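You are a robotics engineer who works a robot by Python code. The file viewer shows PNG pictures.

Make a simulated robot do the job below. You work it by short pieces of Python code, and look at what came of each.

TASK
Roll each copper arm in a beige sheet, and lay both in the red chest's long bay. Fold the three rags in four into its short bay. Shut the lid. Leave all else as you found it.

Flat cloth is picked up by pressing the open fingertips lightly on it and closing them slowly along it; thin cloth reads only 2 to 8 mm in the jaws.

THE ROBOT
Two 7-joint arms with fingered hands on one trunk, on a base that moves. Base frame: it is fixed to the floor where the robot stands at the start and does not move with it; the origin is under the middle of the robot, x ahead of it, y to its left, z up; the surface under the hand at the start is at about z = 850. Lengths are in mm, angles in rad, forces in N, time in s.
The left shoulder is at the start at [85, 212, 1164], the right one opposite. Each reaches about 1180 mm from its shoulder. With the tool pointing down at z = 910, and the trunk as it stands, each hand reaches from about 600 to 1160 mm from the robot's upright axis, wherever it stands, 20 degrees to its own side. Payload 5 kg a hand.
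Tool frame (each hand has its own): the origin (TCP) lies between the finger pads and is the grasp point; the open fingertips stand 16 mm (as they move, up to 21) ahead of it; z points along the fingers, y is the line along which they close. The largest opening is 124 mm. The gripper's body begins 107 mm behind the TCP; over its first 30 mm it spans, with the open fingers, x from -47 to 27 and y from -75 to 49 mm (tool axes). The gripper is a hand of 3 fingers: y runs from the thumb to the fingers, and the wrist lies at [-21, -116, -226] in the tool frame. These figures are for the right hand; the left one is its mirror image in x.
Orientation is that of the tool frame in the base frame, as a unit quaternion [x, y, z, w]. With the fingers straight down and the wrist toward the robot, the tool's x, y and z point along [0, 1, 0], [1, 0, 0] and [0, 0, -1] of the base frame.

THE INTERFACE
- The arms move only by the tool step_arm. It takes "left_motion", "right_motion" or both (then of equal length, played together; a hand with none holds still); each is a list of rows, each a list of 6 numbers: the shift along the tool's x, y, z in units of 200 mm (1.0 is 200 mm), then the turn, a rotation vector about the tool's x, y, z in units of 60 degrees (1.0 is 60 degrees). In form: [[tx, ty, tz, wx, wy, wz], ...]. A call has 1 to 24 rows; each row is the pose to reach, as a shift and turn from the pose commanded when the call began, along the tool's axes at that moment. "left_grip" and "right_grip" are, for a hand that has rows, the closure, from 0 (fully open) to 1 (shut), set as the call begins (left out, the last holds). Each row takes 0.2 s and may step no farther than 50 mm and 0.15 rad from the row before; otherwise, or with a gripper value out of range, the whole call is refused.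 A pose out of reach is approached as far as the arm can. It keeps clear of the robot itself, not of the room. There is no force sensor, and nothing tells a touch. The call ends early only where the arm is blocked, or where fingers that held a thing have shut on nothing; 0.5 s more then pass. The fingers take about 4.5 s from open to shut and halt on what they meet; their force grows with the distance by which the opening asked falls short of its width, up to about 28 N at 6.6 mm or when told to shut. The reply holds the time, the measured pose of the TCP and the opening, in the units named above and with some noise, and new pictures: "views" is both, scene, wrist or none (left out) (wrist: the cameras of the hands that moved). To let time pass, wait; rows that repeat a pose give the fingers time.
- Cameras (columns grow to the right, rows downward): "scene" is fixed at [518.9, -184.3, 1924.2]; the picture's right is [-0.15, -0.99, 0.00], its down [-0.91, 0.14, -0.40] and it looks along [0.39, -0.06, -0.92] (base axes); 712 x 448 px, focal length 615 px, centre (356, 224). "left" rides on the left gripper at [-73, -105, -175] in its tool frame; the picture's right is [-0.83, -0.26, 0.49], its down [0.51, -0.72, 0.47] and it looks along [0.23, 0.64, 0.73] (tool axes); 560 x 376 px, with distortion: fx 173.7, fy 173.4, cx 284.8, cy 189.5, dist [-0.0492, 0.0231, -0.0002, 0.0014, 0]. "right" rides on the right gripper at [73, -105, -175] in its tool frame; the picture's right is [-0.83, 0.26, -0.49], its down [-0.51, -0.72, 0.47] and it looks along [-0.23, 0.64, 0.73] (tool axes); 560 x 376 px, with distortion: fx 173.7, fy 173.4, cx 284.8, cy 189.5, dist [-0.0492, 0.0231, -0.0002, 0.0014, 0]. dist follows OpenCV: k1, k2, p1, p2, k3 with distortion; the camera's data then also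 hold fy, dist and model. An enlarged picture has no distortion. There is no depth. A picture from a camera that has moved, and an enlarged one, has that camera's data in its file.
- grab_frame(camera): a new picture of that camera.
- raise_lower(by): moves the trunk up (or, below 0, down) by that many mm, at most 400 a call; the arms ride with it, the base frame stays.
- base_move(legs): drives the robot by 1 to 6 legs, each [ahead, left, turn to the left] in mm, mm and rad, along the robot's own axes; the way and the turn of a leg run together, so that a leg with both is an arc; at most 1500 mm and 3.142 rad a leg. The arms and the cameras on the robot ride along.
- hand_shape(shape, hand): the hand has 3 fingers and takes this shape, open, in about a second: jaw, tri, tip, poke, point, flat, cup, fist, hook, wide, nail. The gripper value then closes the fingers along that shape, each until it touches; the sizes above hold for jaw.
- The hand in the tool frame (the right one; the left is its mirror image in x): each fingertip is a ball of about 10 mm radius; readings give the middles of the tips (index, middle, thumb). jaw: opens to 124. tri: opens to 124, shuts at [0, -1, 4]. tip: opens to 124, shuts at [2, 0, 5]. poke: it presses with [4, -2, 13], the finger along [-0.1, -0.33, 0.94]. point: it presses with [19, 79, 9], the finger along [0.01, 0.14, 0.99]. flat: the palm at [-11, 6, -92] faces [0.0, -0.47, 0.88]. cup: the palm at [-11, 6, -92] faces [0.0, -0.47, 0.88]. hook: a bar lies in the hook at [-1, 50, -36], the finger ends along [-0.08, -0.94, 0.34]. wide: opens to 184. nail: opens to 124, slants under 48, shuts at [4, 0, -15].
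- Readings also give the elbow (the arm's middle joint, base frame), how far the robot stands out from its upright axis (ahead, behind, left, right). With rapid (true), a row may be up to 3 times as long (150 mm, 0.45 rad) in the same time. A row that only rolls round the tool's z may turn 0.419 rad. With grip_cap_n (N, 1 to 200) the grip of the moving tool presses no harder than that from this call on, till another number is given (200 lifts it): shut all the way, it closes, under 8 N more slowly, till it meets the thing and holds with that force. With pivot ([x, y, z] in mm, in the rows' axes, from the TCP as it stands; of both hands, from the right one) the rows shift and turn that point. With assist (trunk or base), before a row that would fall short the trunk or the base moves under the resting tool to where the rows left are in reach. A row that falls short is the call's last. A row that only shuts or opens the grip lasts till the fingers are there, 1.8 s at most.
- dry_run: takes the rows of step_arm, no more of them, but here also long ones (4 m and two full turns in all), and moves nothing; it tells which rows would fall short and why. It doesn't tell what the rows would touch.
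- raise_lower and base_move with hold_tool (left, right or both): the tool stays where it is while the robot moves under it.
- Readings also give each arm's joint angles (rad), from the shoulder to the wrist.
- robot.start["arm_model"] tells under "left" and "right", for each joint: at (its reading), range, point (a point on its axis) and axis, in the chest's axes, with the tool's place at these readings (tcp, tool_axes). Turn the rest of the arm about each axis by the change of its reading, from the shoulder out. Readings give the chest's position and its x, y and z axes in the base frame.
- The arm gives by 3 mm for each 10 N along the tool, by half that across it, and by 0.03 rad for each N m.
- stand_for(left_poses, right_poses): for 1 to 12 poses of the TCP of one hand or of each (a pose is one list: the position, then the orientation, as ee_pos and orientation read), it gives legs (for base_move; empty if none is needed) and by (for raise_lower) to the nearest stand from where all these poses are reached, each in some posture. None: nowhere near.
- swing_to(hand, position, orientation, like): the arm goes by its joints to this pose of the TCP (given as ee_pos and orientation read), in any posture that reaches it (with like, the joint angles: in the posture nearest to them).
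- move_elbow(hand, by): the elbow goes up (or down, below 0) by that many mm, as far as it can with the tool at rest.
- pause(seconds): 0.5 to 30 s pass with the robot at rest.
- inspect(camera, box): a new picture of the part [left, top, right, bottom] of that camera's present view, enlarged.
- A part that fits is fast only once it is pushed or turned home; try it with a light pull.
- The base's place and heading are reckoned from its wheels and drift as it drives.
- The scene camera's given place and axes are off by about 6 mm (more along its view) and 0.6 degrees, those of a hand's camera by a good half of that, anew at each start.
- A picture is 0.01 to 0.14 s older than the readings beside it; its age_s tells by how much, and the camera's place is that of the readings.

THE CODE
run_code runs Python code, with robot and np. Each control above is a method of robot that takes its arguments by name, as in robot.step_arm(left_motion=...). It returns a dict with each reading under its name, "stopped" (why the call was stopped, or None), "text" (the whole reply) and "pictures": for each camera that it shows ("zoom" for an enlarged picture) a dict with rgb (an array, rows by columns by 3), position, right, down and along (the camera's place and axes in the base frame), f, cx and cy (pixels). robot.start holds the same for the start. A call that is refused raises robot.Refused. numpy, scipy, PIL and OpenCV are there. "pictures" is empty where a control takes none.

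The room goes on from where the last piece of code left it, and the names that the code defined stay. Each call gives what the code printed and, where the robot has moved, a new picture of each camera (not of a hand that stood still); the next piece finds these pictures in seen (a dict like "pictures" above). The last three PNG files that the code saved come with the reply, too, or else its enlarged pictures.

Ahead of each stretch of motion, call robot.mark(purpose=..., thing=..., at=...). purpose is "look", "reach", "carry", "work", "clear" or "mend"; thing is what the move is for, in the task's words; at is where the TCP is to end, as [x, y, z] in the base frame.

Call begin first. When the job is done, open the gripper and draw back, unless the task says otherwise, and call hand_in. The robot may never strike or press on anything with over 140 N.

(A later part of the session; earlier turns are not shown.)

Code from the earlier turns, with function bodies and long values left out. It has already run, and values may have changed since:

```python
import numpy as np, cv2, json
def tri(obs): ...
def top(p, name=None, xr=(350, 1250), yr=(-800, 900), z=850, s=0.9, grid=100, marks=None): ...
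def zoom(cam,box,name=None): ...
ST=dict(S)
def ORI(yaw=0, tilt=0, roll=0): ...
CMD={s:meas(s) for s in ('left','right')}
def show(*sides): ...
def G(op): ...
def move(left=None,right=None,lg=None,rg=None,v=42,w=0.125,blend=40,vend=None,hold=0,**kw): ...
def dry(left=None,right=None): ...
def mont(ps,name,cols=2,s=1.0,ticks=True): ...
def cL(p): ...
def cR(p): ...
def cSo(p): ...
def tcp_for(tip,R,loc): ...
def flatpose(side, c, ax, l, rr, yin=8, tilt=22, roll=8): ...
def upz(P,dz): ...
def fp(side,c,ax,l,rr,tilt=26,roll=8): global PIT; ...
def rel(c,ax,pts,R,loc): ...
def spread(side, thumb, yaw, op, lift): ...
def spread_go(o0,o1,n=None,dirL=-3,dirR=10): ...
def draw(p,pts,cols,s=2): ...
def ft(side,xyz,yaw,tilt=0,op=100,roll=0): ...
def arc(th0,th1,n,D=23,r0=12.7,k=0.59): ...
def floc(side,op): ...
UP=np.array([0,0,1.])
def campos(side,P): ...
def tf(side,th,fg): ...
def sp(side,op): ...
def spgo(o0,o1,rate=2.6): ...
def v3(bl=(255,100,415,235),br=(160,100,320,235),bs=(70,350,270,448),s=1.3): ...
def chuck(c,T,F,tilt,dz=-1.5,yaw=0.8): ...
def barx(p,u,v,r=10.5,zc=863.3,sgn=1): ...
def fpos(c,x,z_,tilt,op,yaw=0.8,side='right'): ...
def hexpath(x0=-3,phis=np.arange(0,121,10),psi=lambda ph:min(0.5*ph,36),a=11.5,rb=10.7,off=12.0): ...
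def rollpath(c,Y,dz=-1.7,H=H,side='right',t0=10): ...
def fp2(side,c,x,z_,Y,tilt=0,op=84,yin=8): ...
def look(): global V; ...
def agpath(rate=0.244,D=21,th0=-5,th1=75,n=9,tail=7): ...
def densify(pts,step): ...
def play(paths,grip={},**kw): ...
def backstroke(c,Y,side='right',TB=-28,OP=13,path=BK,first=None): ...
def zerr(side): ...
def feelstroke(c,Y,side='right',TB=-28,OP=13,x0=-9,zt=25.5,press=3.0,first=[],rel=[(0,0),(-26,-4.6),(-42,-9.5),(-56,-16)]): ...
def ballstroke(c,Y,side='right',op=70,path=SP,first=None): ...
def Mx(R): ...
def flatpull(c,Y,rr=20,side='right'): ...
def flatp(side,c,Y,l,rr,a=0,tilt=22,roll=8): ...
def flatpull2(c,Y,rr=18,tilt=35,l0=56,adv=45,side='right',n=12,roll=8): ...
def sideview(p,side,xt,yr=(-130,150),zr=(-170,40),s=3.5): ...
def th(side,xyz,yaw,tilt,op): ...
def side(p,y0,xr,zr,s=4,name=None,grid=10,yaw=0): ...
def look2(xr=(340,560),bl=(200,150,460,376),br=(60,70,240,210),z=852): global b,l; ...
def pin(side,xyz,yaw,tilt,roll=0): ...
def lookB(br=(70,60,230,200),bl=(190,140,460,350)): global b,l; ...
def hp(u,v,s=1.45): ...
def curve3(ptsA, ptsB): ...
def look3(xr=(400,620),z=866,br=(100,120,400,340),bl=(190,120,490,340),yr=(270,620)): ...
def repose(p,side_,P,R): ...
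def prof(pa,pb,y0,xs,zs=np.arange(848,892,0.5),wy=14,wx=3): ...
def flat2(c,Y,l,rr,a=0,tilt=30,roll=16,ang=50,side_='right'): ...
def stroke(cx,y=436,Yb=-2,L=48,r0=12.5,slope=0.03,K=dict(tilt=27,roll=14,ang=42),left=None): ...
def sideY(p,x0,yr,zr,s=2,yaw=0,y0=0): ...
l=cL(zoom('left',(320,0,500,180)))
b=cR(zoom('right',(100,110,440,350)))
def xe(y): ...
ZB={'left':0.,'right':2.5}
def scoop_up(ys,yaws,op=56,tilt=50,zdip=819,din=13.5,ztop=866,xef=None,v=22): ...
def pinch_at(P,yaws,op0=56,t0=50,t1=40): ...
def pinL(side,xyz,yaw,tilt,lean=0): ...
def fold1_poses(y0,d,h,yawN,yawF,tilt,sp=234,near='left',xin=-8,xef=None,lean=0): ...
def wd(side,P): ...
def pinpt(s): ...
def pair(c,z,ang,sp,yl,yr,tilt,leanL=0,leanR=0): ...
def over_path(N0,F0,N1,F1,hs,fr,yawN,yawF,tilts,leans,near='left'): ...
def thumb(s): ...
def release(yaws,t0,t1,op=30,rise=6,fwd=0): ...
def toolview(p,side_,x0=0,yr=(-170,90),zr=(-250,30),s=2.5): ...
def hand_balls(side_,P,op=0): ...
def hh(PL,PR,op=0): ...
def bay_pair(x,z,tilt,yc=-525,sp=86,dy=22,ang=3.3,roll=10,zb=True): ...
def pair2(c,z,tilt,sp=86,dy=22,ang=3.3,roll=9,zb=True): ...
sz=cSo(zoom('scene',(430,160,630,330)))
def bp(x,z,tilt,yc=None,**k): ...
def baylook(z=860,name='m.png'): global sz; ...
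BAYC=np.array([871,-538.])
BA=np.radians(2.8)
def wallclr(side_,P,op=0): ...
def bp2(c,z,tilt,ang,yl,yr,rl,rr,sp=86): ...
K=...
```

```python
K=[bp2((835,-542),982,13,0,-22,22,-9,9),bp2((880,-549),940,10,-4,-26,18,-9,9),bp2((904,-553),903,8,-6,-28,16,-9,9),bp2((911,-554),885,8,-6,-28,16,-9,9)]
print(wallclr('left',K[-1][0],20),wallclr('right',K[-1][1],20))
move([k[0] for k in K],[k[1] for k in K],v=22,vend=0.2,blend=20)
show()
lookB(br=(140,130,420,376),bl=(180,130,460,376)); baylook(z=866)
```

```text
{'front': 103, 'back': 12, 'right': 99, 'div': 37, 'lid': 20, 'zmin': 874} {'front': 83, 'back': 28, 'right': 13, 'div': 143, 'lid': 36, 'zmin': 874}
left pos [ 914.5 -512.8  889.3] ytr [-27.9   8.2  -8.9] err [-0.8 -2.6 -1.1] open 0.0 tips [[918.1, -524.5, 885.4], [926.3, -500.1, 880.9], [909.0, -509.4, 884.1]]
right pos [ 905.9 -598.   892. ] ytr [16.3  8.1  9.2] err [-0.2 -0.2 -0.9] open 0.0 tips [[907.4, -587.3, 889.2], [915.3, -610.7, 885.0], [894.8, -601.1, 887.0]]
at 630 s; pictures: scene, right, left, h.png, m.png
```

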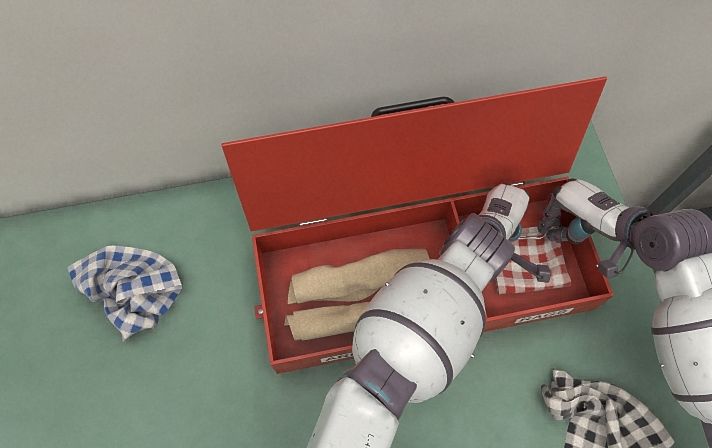

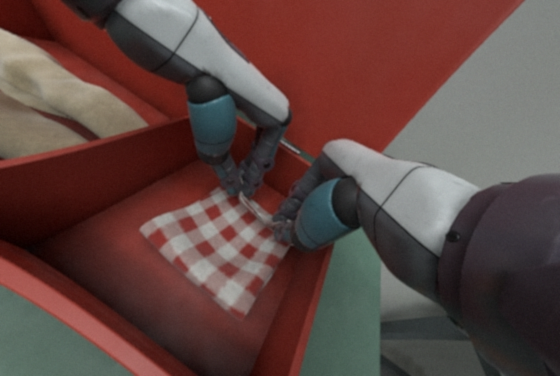

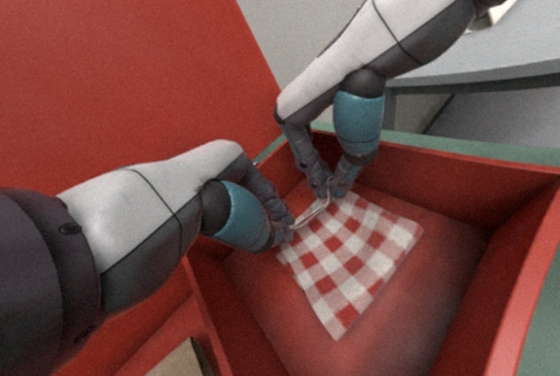

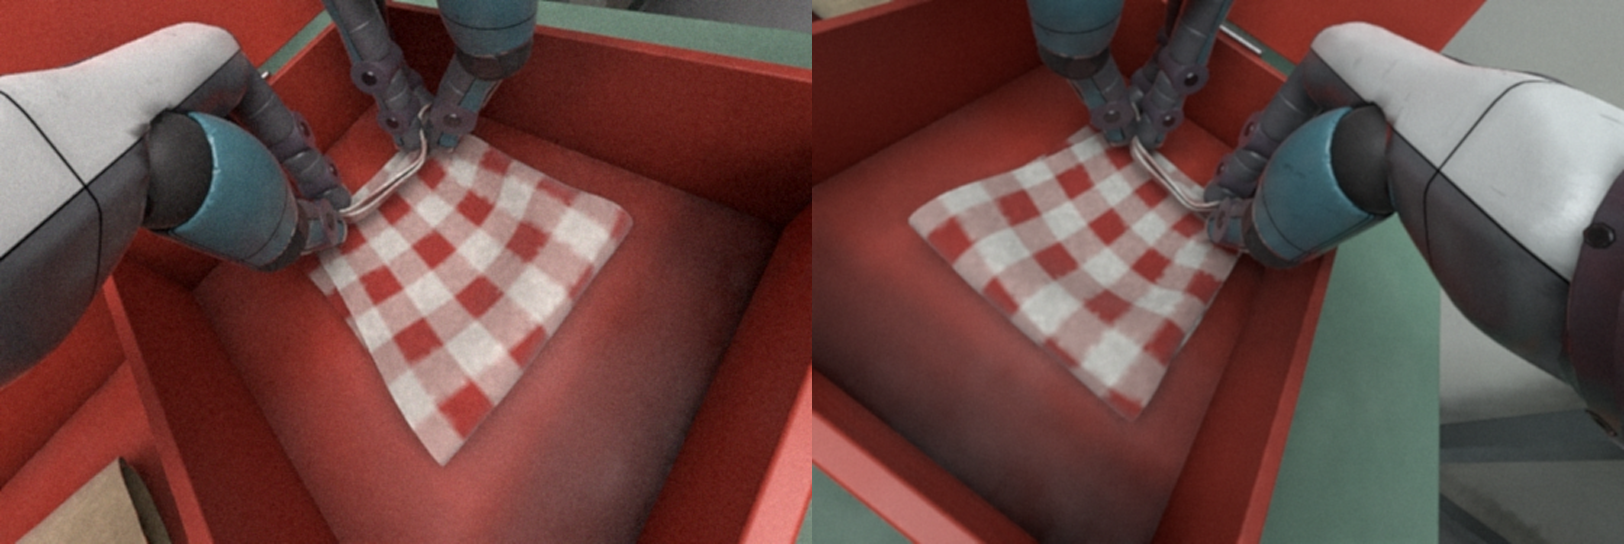

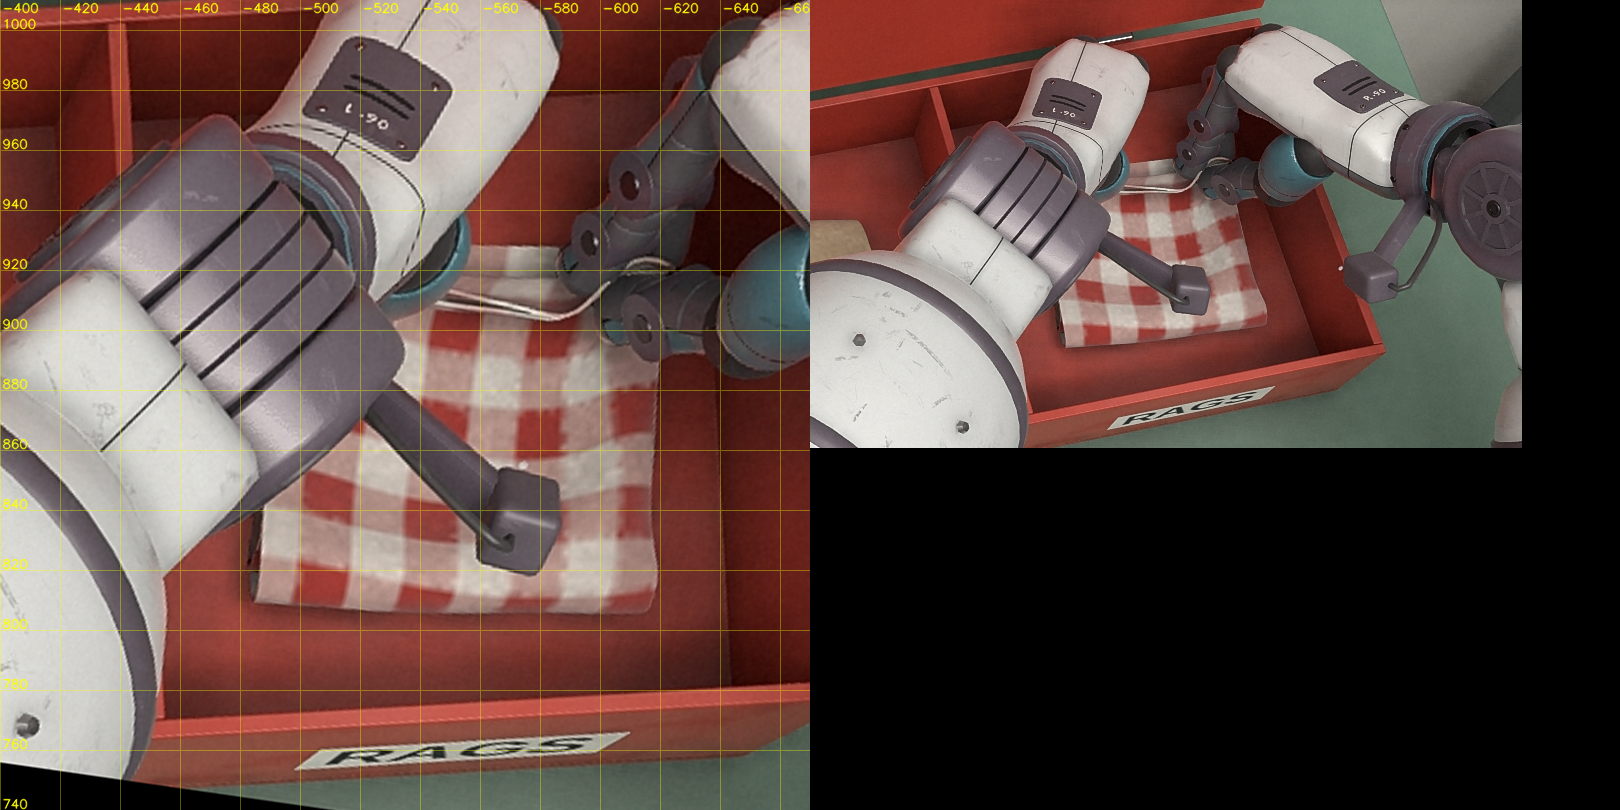

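```python
def th_r(side_,xyz,yaw,tilt,roll,op):
    R=ORI(yaw,tilt,roll); return (np.array(xyz,float)-R@np.array([0,-(op/2+10.2),3.0]),R)
def release_r(cfg,t0,t1,op=20,rise=3,fwd=0):
    n=int(np.ceil(op/27.5/0.2))+1; pa={}
    for s,(yaw,roll) in cfg.items():
        T=thumb(s); f=np.array([np.cos(np.radians(yaw)),np.sin(np.radians(yaw)),0])
        pa[s]=[th_r(s,T+(UP*rise+f*fwd)*(k+1)/n,yaw,t0+(t1-t0)*(k+1)/n,roll,min(op,27.5*0.2*(k+0.3))) for k in range(n)]
    return pa
pa=release_r({'left':(-28,-9),'right':(16,9)},8,16,op=20,rise=0)
print(wallclr('left',pa['left'][-1],20),wallclr('right',pa['right'][-1],20),hh(pa['left'][-1],pa['right'][-1],20))
robot.mark(purpose='clear',thing='red rag',at=[float(v) for v in pa['left'][-1][0]])
if min(list(wallclr('left',pa['left'][-1],20).values())+list(wallclr('right',pa['right'][-1],20).values()))>6:
    play(pa,{'left':G(20),'right':G(20)})
    show(); lookB(br=(180,140,380,290),bl=(180,140,380,290)); baylook(z=866)
```

```text
{'front': 91, 'back': 9, 'right': 98, 'div': 38, 'lid': 16, 'zmin': 875} {'front': 73, 'back': 24, 'right': 14, 'div': 143, 'lid': 31, 'zmin': 875} 30.1
left pos [ 918.1 -520.4  895.5] ytr [-28.8  17.6  -8.2] err [-5.5 -6.6  1.3] open 22.4 tips [[932.0, -536.4, 897.0], [944.6, -516.2, 894.2], [899.8, -511.8, 887.2]]
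right pos [ 914.8 -596.2  895.7] ytr [16.2 16.1  9.1] err [-0.1 -0.5 -1. ] open 20.8 tips [[931.4, -582.3, 896.8], [939.0, -604.4, 894.2], [896.2, -600.8, 886.3]]
at 632 s; pictures: scene, right, left, h.png, m.png
```

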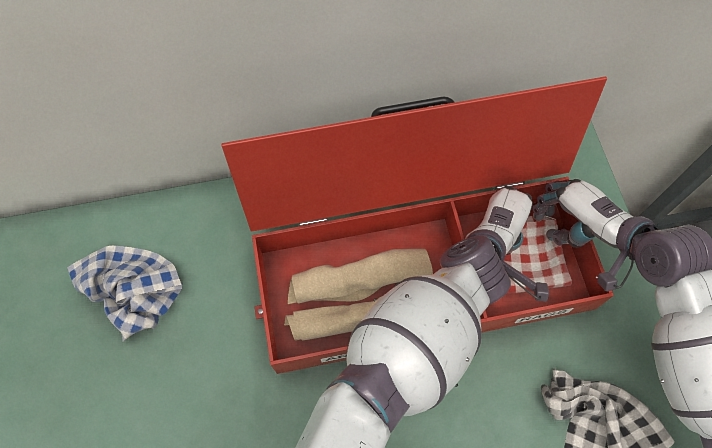

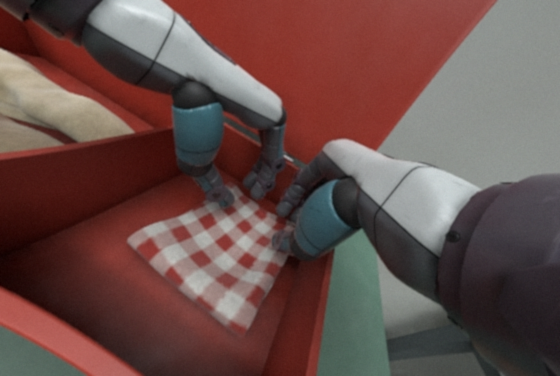

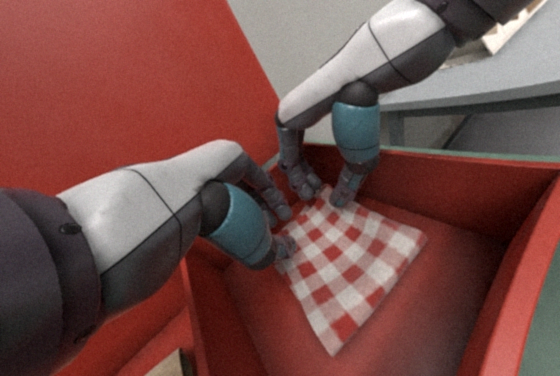

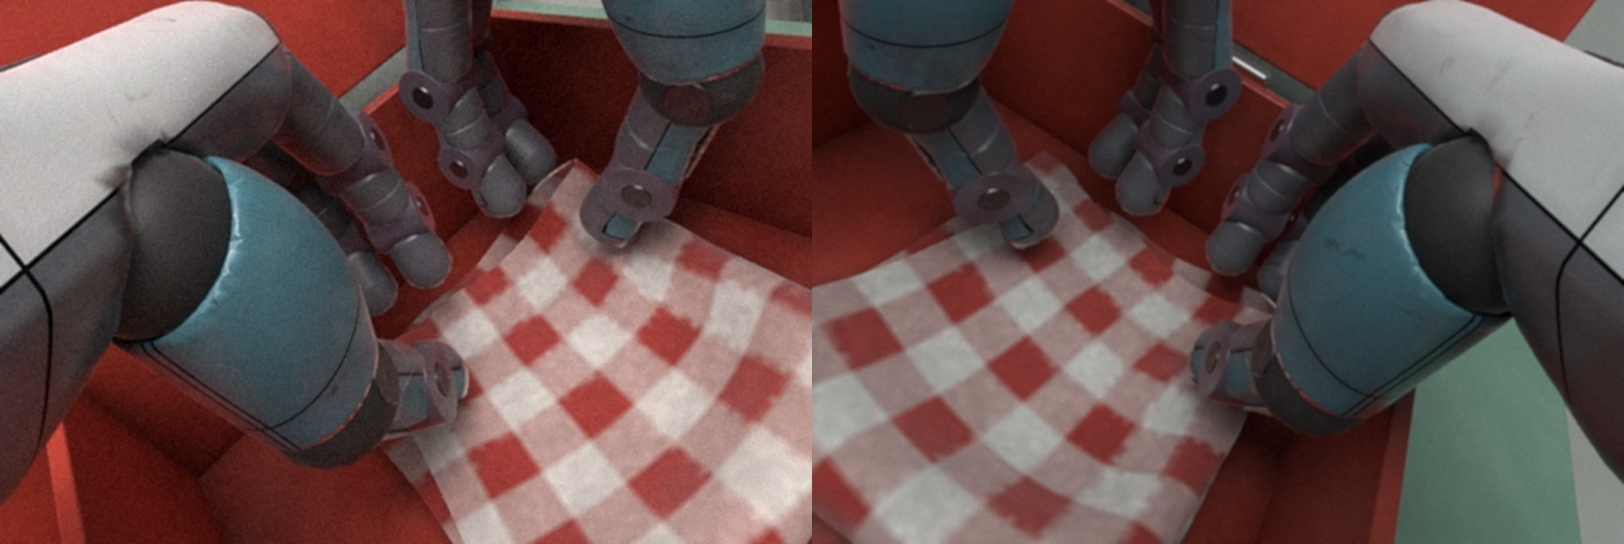

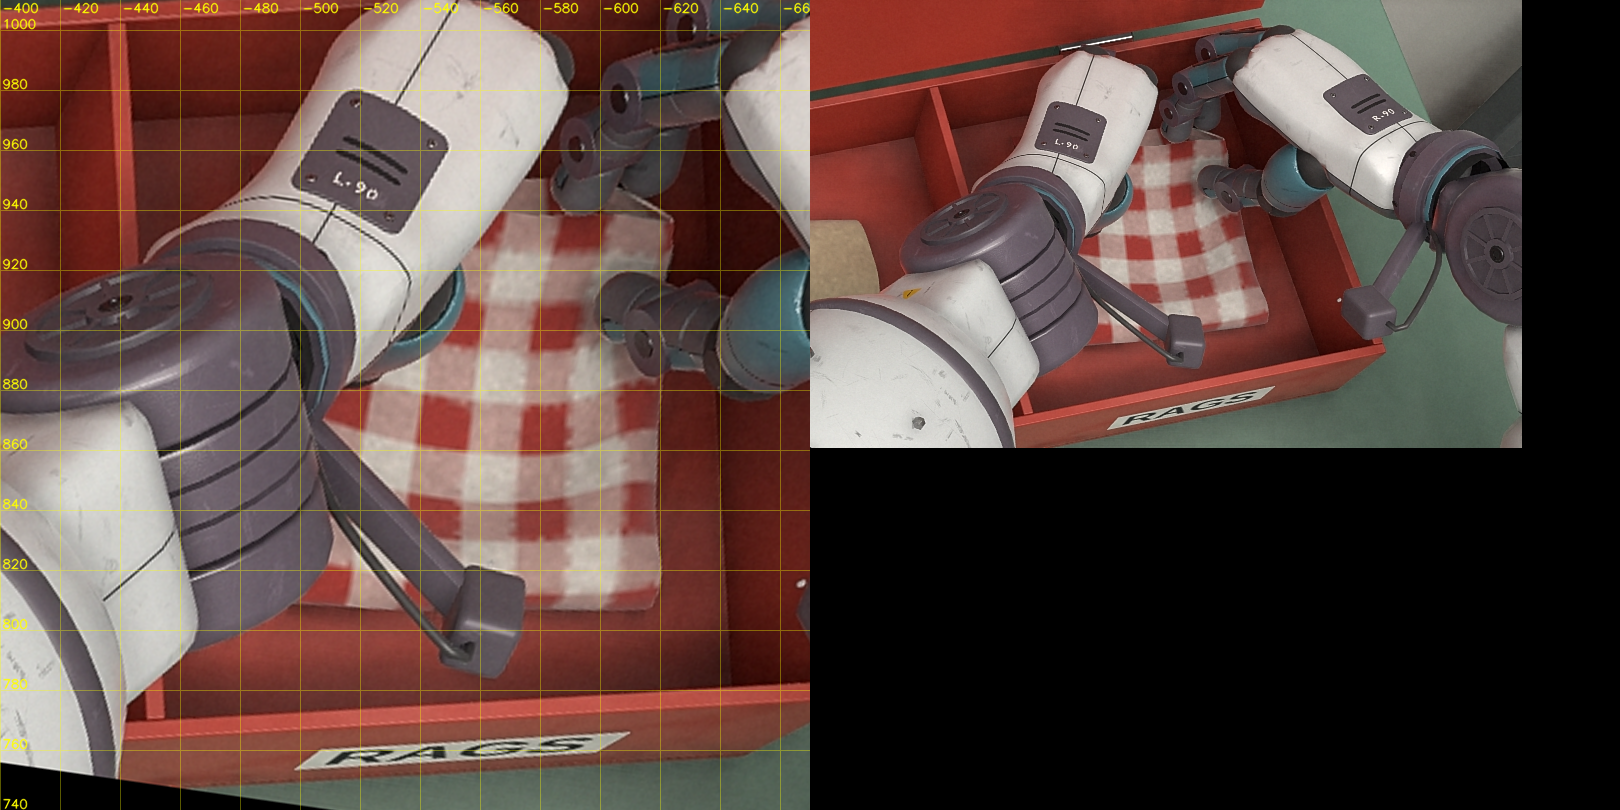

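```python
def sh(P,d): return (P[0]+np.array(d,float),P[1])
WL=[sh(CMD['left'],(-12,0,15)),sh(CMD['left'],(-25,0,90)),pin('left',(780,-490,1020),-25,10),pin('left',(640,-480,1010),-30,0)]
WR=[sh(CMD['right'],(-8,2,15)),sh(CMD['right'],(-20,0,90)),pin('right',(770,-660,1020),15,10),pin('right',(610,-730,1010),10,0)]
print([hh(a,b_,40) for a,b_ in zip(WL,WR)])
r=dry(WL,WR)
if 'every row' in r['text']:
    robot.mark(purpose='reach',thing='black rag',at=[610,-730,1015])
    move(WL,WR,v=36,blend=30)
    show(); print(ST['left_elbow'],ST['right_elbow'],ST['stands out'])
    baylook(z=866,name='t.png')
    lookB(br=(0,100,400,376),bl=(160,100,560,376))
    mont([top(p,None,xr=(440,720),yr=(-780,-480),z=860,s=2.4,grid=20) for p in (l,b)],'m.png')
```

```text
[23.2, 25.2, 78.4, 139.2]
every row is in reach
left fingertips at the last pose, as now bent (base frame): [[653.0, -497.0, 1010.0], [666.0, -477.0, 1010.0], [622.0, -470.0, 1013.0]]
right fingertips at the last pose, as now bent (base frame): [[627.0, -718.0, 1009.0], [633.0, -741.0, 1009.0], [590.0, -734.0, 1011.0]]
left pos [ 639.7 -479.7 1016.6] ytr [-30.   -0.1   0.2] err [-0.4  0.4  1.1] open 22.4 tips [[654.0, -496.6, 1010.1], [665.0, -475.7, 1011.4], [620.8, -468.9, 1014.7]]
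right pos [ 609.9 -730.  1014.4] ytr [10.3 -0.1 -0. ] err [-0.2 -0.  -1.1] open 20.8 tips [[626.9, -718.0, 1008.6], [632.6, -740.8, 1009.3], [589.4, -734.4, 1010.7]]
[471.1, -6.1, 1412.0] [128.0, -916.0, 1063.2] [760.0, 260.0, 380.0, 710.0]
at 636 s; pictures: scene, right, left, t.png, h.png, m.png
```

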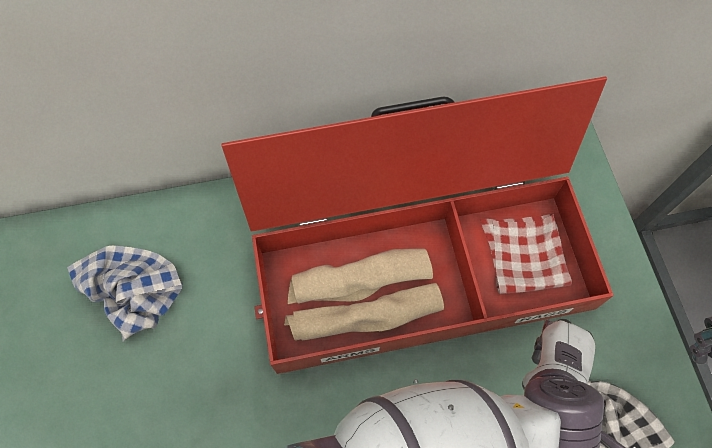

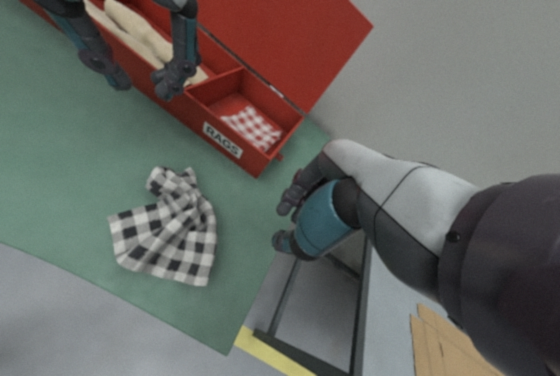

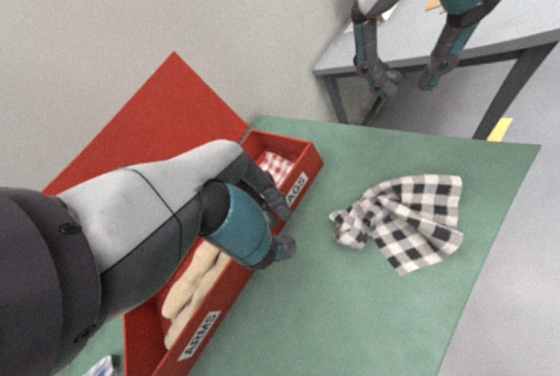

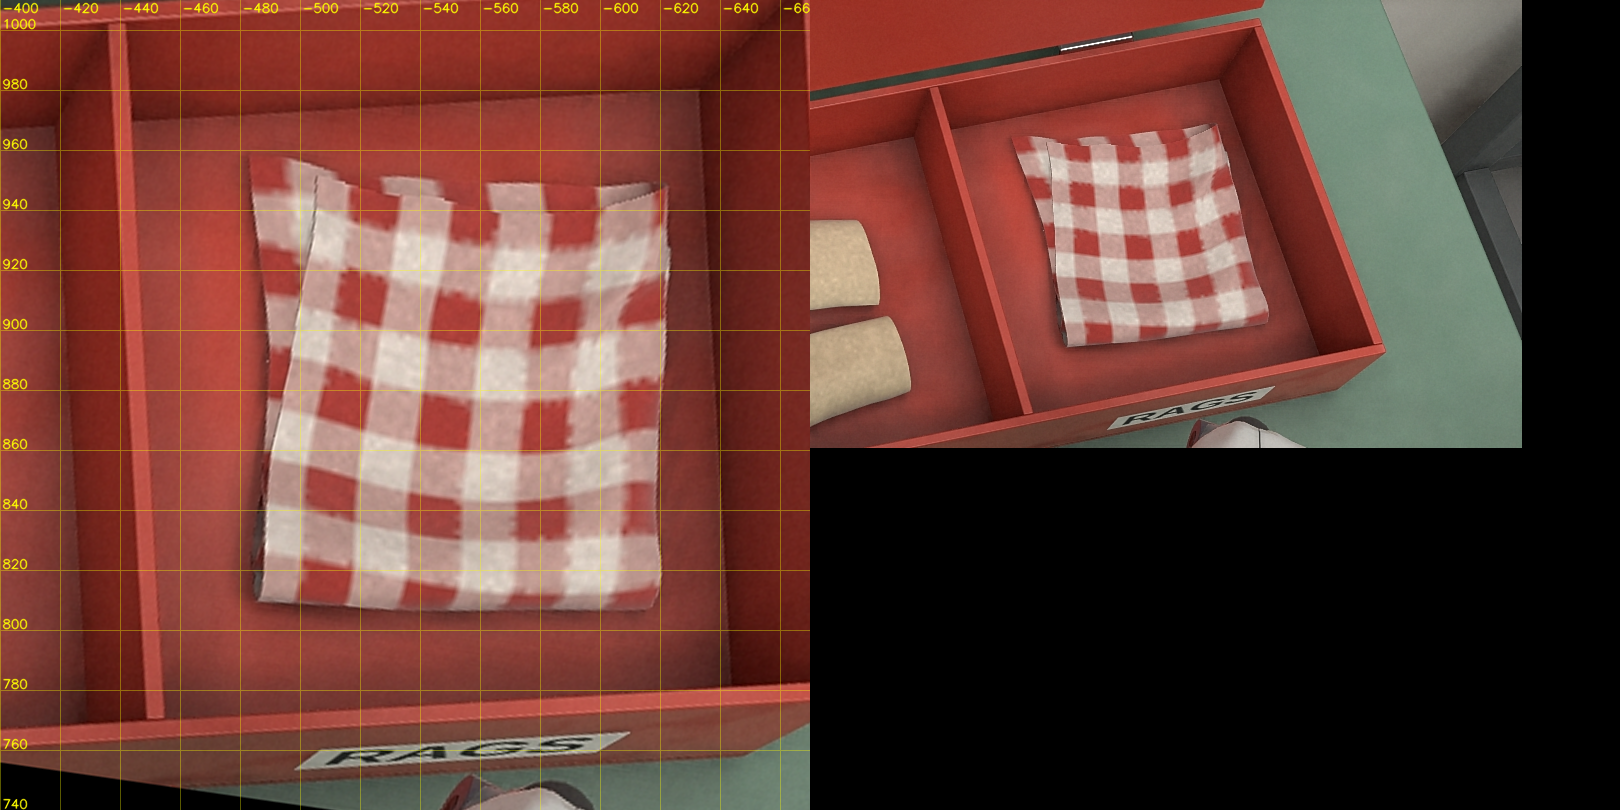

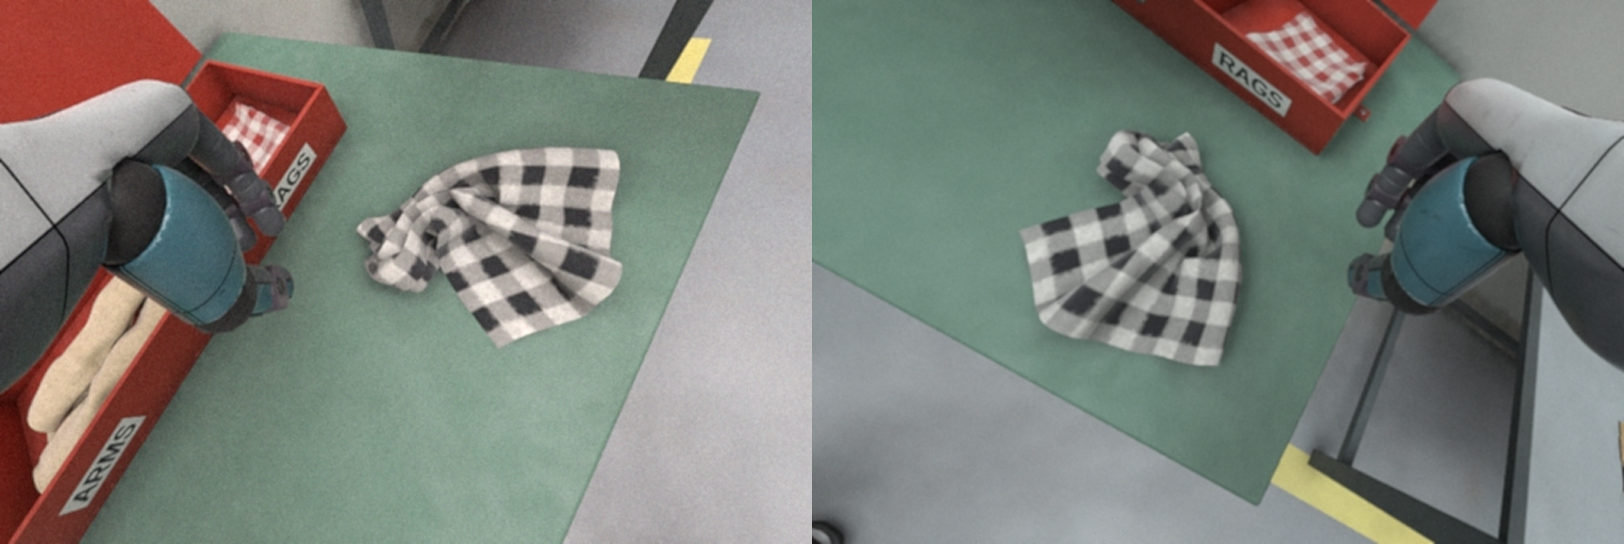

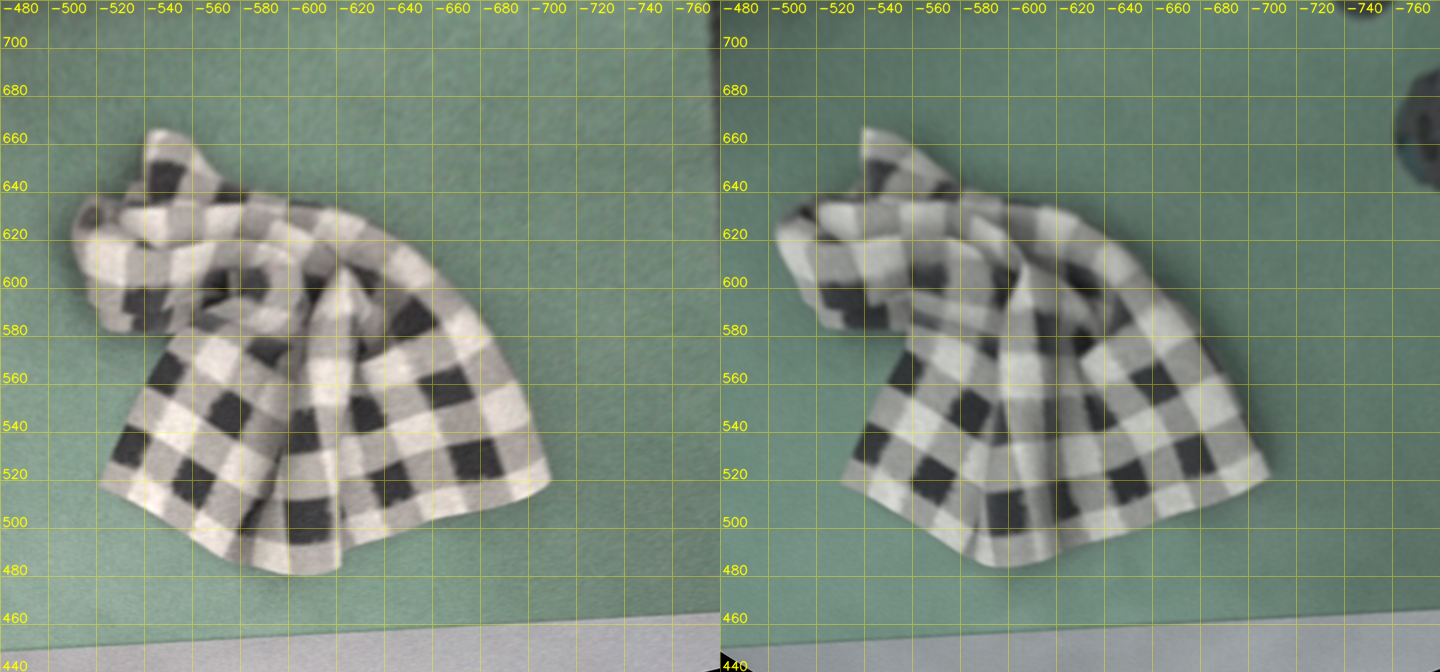

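```python
l=cL(zoom('left',(375,165,485,280))); b=cR(zoom('right',(100,185,230,295)))
mont([l,b],'h.png',s=2.0 if l['rgb'].shape[1]<450 else 1.45); print(l['rgb'].shape,b['rgb'].shape)
l2=cL(zoom('left',(325,170,415,260))); b2=cR(zoom('right',(135,155,225,235)))
mont([l2,b2],'m.png',s=2.0 if l2['rgb'].shape[1]<450 else 1.45)
print(l['position'],b['position'])
```

```text
(375, 560, 3) (375, 560, 3)
[ 514.37  -497.403 1192.718] [ 494.65  -677.615 1192.266]
at 636 s; pictures: h.png, m.png
```

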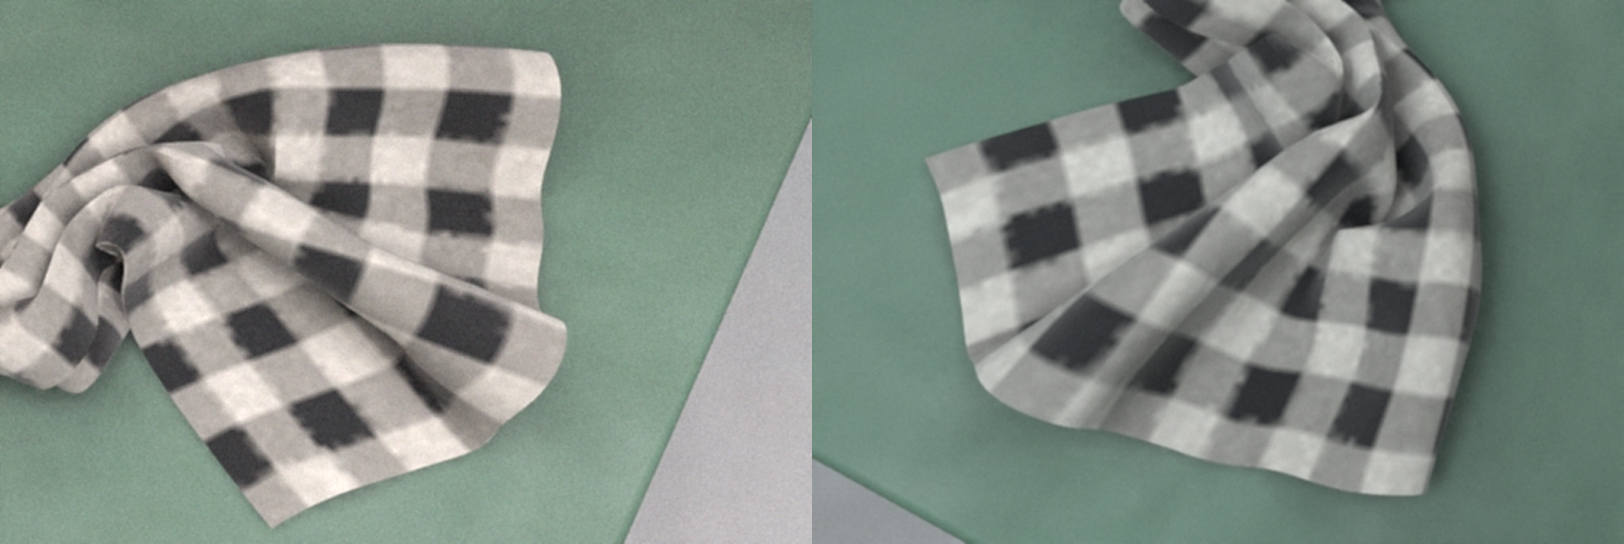

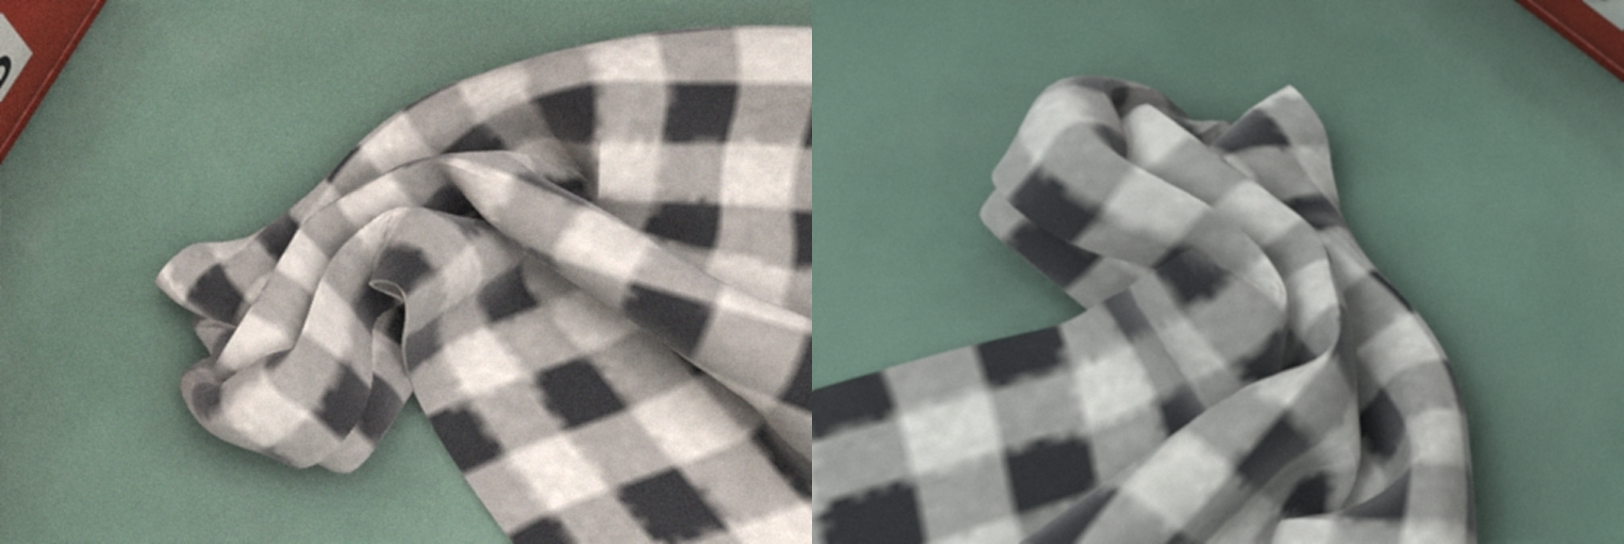

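```python
prs={'Lcorner':((273,527),(926,158)),'sq0':((240,455),(1018,147)),'sq2':((330,418),(1042,232)),'sq0b':((167,365),(1150,112)),'sq2b':((260,330),(1170,196)),'sq6':((466,322),(1082,335)),'sq10':((461,212),(1263,395)),'sq12':((475,114),(1358,415)),'sq12b':((355,111),(1390,305)),'sq10b':((340,200),(1303,295)),'ridge':((548,52),(1428,492)),'ridge2':((415,45),(1468,350))}
for k,(a_,b_) in prs.items():
    X,e=tri([hp(*a_),hp(*b_)]); print(k,X.round(1),e)
# table edge
lz=cL(zoom('left',(400,130,560,376))); bz=cR(zoom('right',(0,220,260,376)))
mont([top(p,None,xr=(400,520),yr=(-800,-350),z=850,s=2,grid=20) for p in (lz,bz)],'m.png',cols=1)
```

```text
Lcorner [ 518.2 -522.6  842. ] [1.5, 1.5]
sq0 [ 535.  -536.9  843.8] [0.9, 0.9]
sq2 [ 519.9 -563.7  844.7] [1.3, 1.3]
sq0b [ 567.6 -551.7  839.6] [0.3, 0.3]
sq2b [ 549.2 -580.   842.7] [0.9, 0.9]
sq6 [ 503.9 -603.7  876. ] [1.0, 1.0]
sq10 [ 518.5 -649.6  845.5] [1.2, 1.2]
sq12 [ 527.9 -677.6  862.3] [0.6, 0.6]
sq12b [ 557.3 -662.   867.5] [1.0, 1.0]
sq10b [ 548.5 -636.5  847.1] [0.4, 0.4]
ridge [ 521.2 -711.   857.7] [1.9, 1.9]
ridge2 [ 555.4 -691.3  873.7] [4.6, 4.6]
at 636 s; pictures: m.png
```

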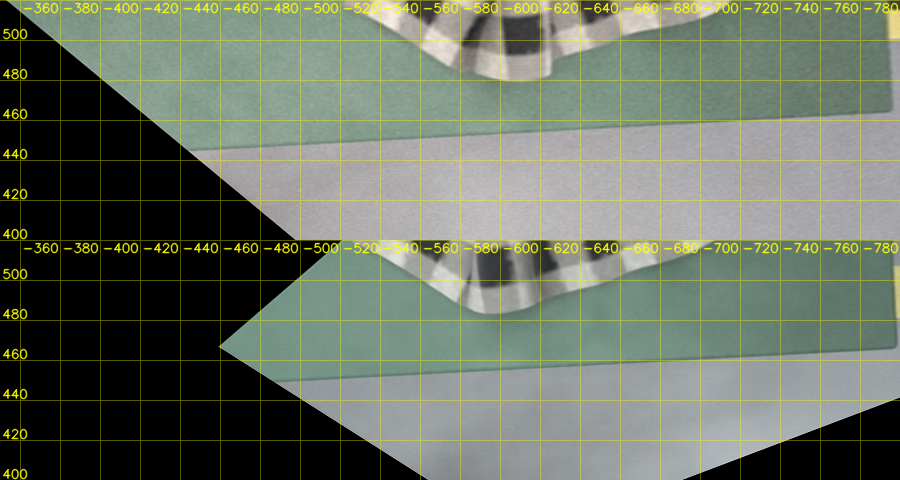

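```python
def xe(y): return 454.5-0.055*(y+600)
La=th('left',(519,-542,885),-28,3,21); Lb=th('left',(519,-542,860.5),-28,3,21)
Ra=th('right',(508,-655,890),20,28,21); Rb=th('right',(508,-655,863.5),20,28,21)
Lc=th('left',(466,-332,860.5),-8,3,21); Rc=th('right',(475,-500,863.5),16,28,21)
print(hh(Lb,Rb,21),hh(Lc,Rc,21))
r=dry([La,Lb,Lc],[Ra,Rb,Rc])
if 'every row' in r['text']:
    robot.mark(purpose='reach',thing='black rag',at=[float(v) for v in Lb[0]])
    move([La],[Ra],v=36); show()
    lookB(br=(140,130,420,330),bl=(160,130,440,330))
    mont([top(p,None,xr=(440,680),yr=(-760,-480),z=852,s=2.4,grid=20) for p in (l,b)],'m.png')
```

```text
35.8 70.7
every row is in reach
left fingertips at the last pose, as now bent (base frame): [[506.0, -345.0, 860.0], [509.0, -321.0, 860.0], [466.0, -332.0, 860.0]]
right fingertips at the last pose, as now bent (base frame): [[507.0, -481.0, 879.0], [515.0, -504.0, 879.0], [475.0, -500.0, 862.0]]
left pos [ 538.  -551.3  888. ] ytr [-28.3   2.9  -0. ] err [ 0.7  0.1 -0.5] open 22.4 tips [[553.1, -567.9, 882.6], [563.4, -546.7, 883.8], [518.9, -541.1, 885.0]]
right pos [ 523.6 -649.   901.2] ytr [19.9 27.8  0. ] err [-0.4 -0.2 -0.7] open 20.8 tips [[538.9, -634.1, 904.9], [547.8, -655.9, 906.2], [508.0, -655.4, 888.1]]
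at 638 s; pictures: scene, right, left, h.png, m.png
```

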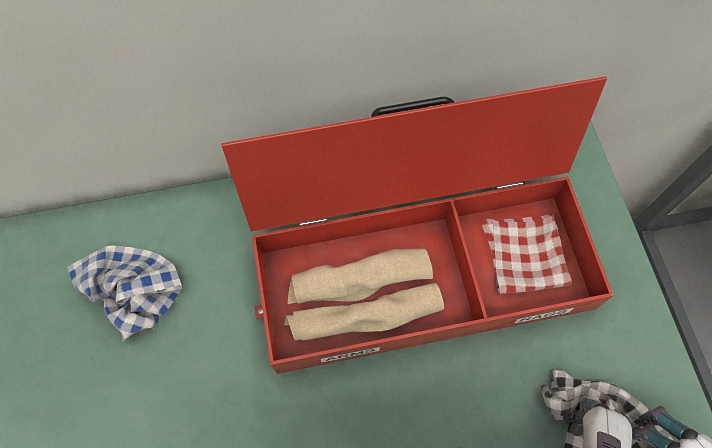

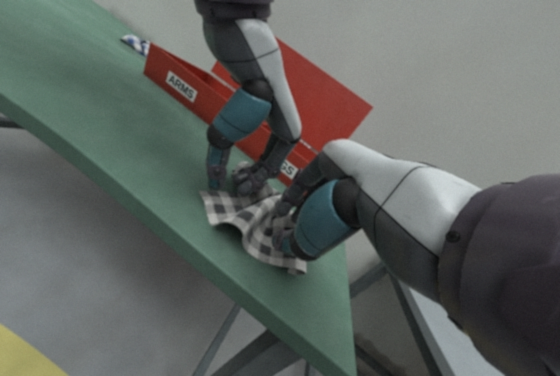

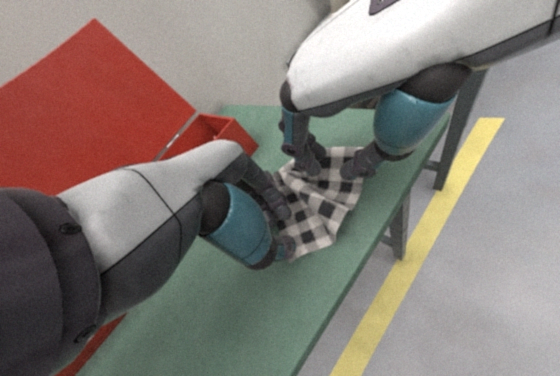

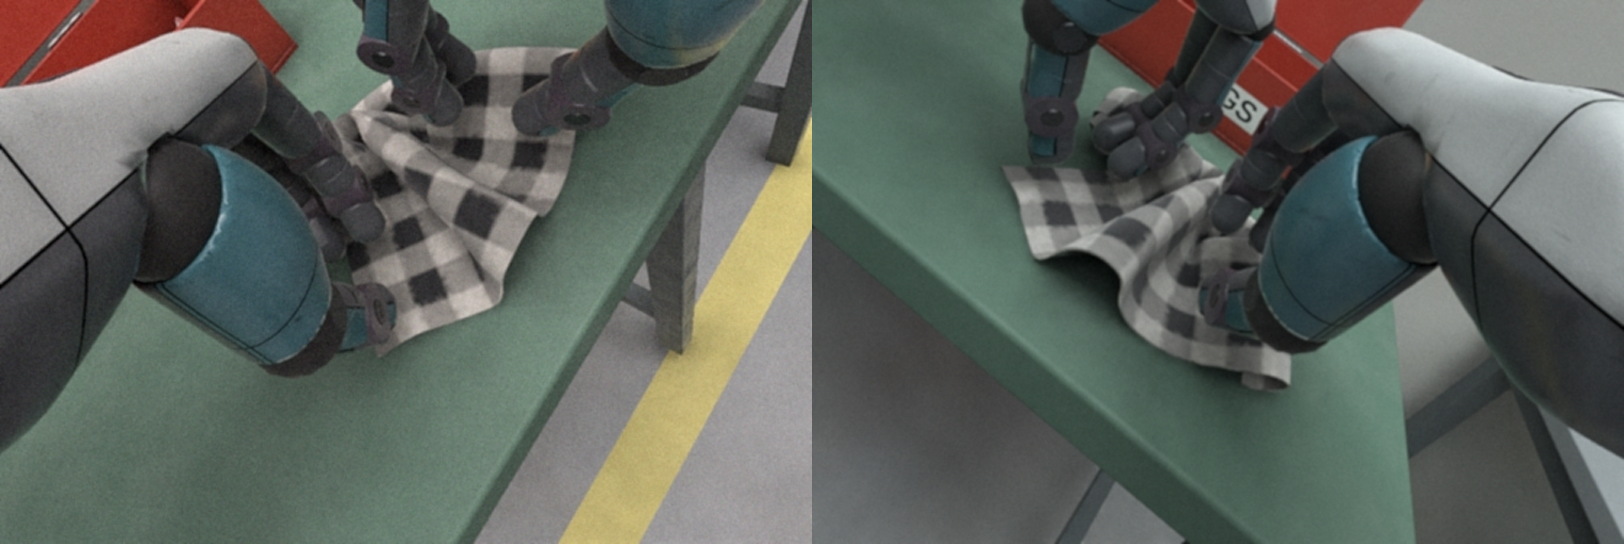

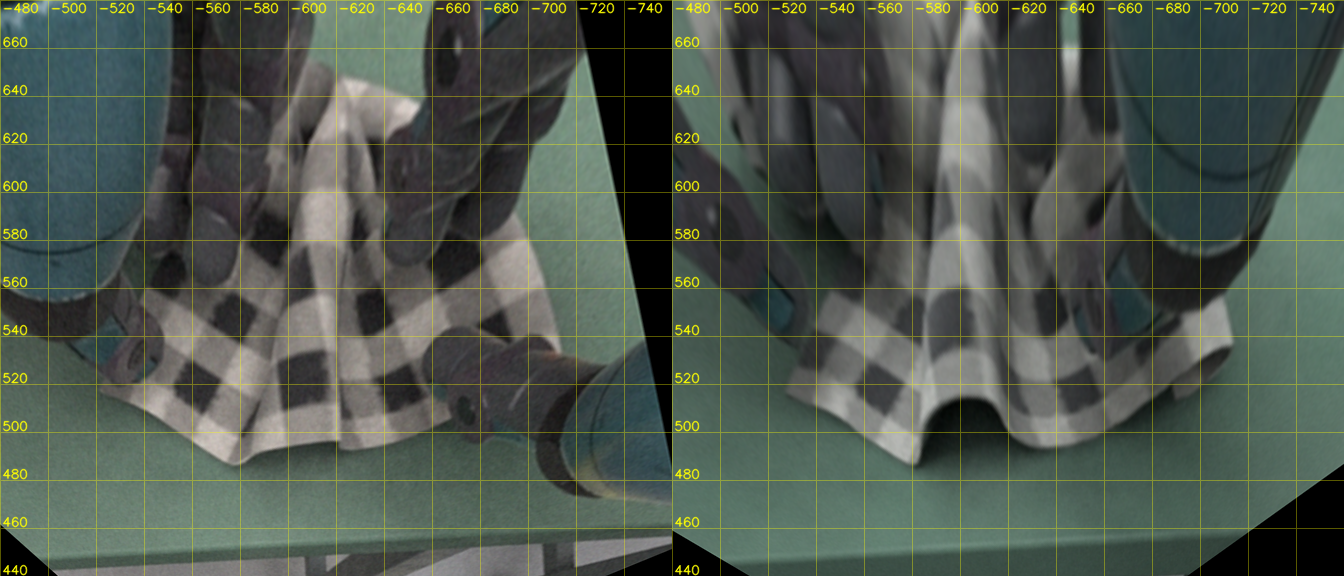

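```python
Rb=th('right',(511,-654,864),20,28,21)
move([Lb],[Rb],v=20); show(); print(zerr('left'),zerr('right'))
```

```text
left pos [ 536.7 -551.   866.7] ytr [-28.3   2.8  -0.1] err [-0.6  0.4  2.7] open 22.1 tips [[548.7, -566.9, 863.5], [560.2, -546.8, 863.6], [519.5, -542.4, 863.6]]
right pos [ 526.2 -648.1  876.4] ytr [20.  27.8 -0. ] err [-0.8 -0.3  0.5] open 21.1 tips [[541.5, -633.2, 880.1], [550.4, -654.9, 881.5], [512.0, -653.3, 865.3]]
2.659271160571734 0.4798527306148799
at 639 s; pictures: scene, right, left
```

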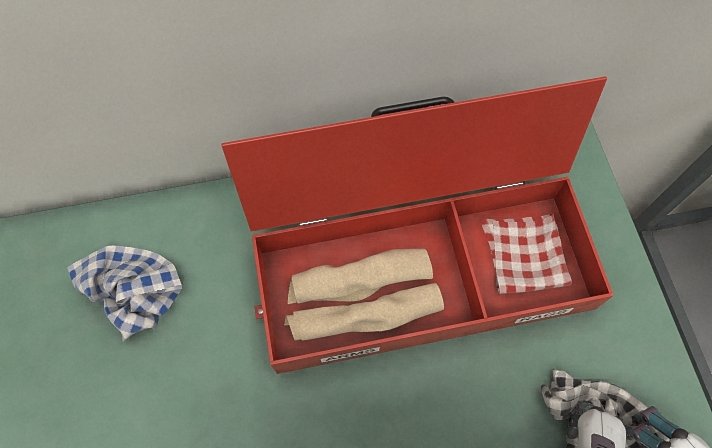

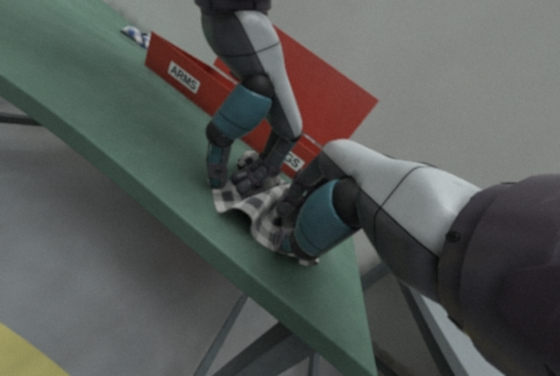

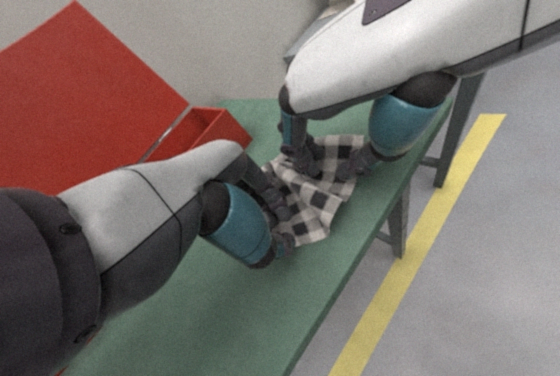

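```python
robot.mark(purpose='work',thing='black rag',at=[490,-337,865])
WL=[th('left',(492,-484,861.2),-12,3,21),th('left',(470,-337,861.2),-3,3,21)]
WR=[th('right',(500,-645,863.2),18,28,21),th('right',(478,-500,863.2),16,28,21)]
print(hh(WL[0],WR[0],21),hh(WL[1],WR[1],21))
move(WL,WR,v=26,blend=15); show(); print(zerr('left'),zerr('right'))
lookB(br=(100,130,420,350),bl=(200,80,500,330))
mont([top(p,None,xr=(420,680),yr=(-640,-280),z=852,s=2.2,grid=20) for p in (l,b)],'m.png')
```

```text
74.2 66.4
left pos [ 491.6 -338.1  866.3] ytr [-3.1  3.1 -0.1] err [ 1.  -0.3  1.6] open 12.4 tips [[506.2, -347.5, 862.7], [508.1, -323.3, 861.9], [475.5, -339.2, 863.0]]
right pos [ 493.4 -494.9  877.3] ytr [16.2 28.2  0.1] err [-1.   0.1  2.2] open 21.9 tips [[509.6, -481.1, 881.1], [517.0, -503.4, 882.5], [476.5, -499.0, 864.0]]
1.5592711605715976 2.1798527306148117
at 642 s; pictures: scene, right, left, h.png, m.png
```

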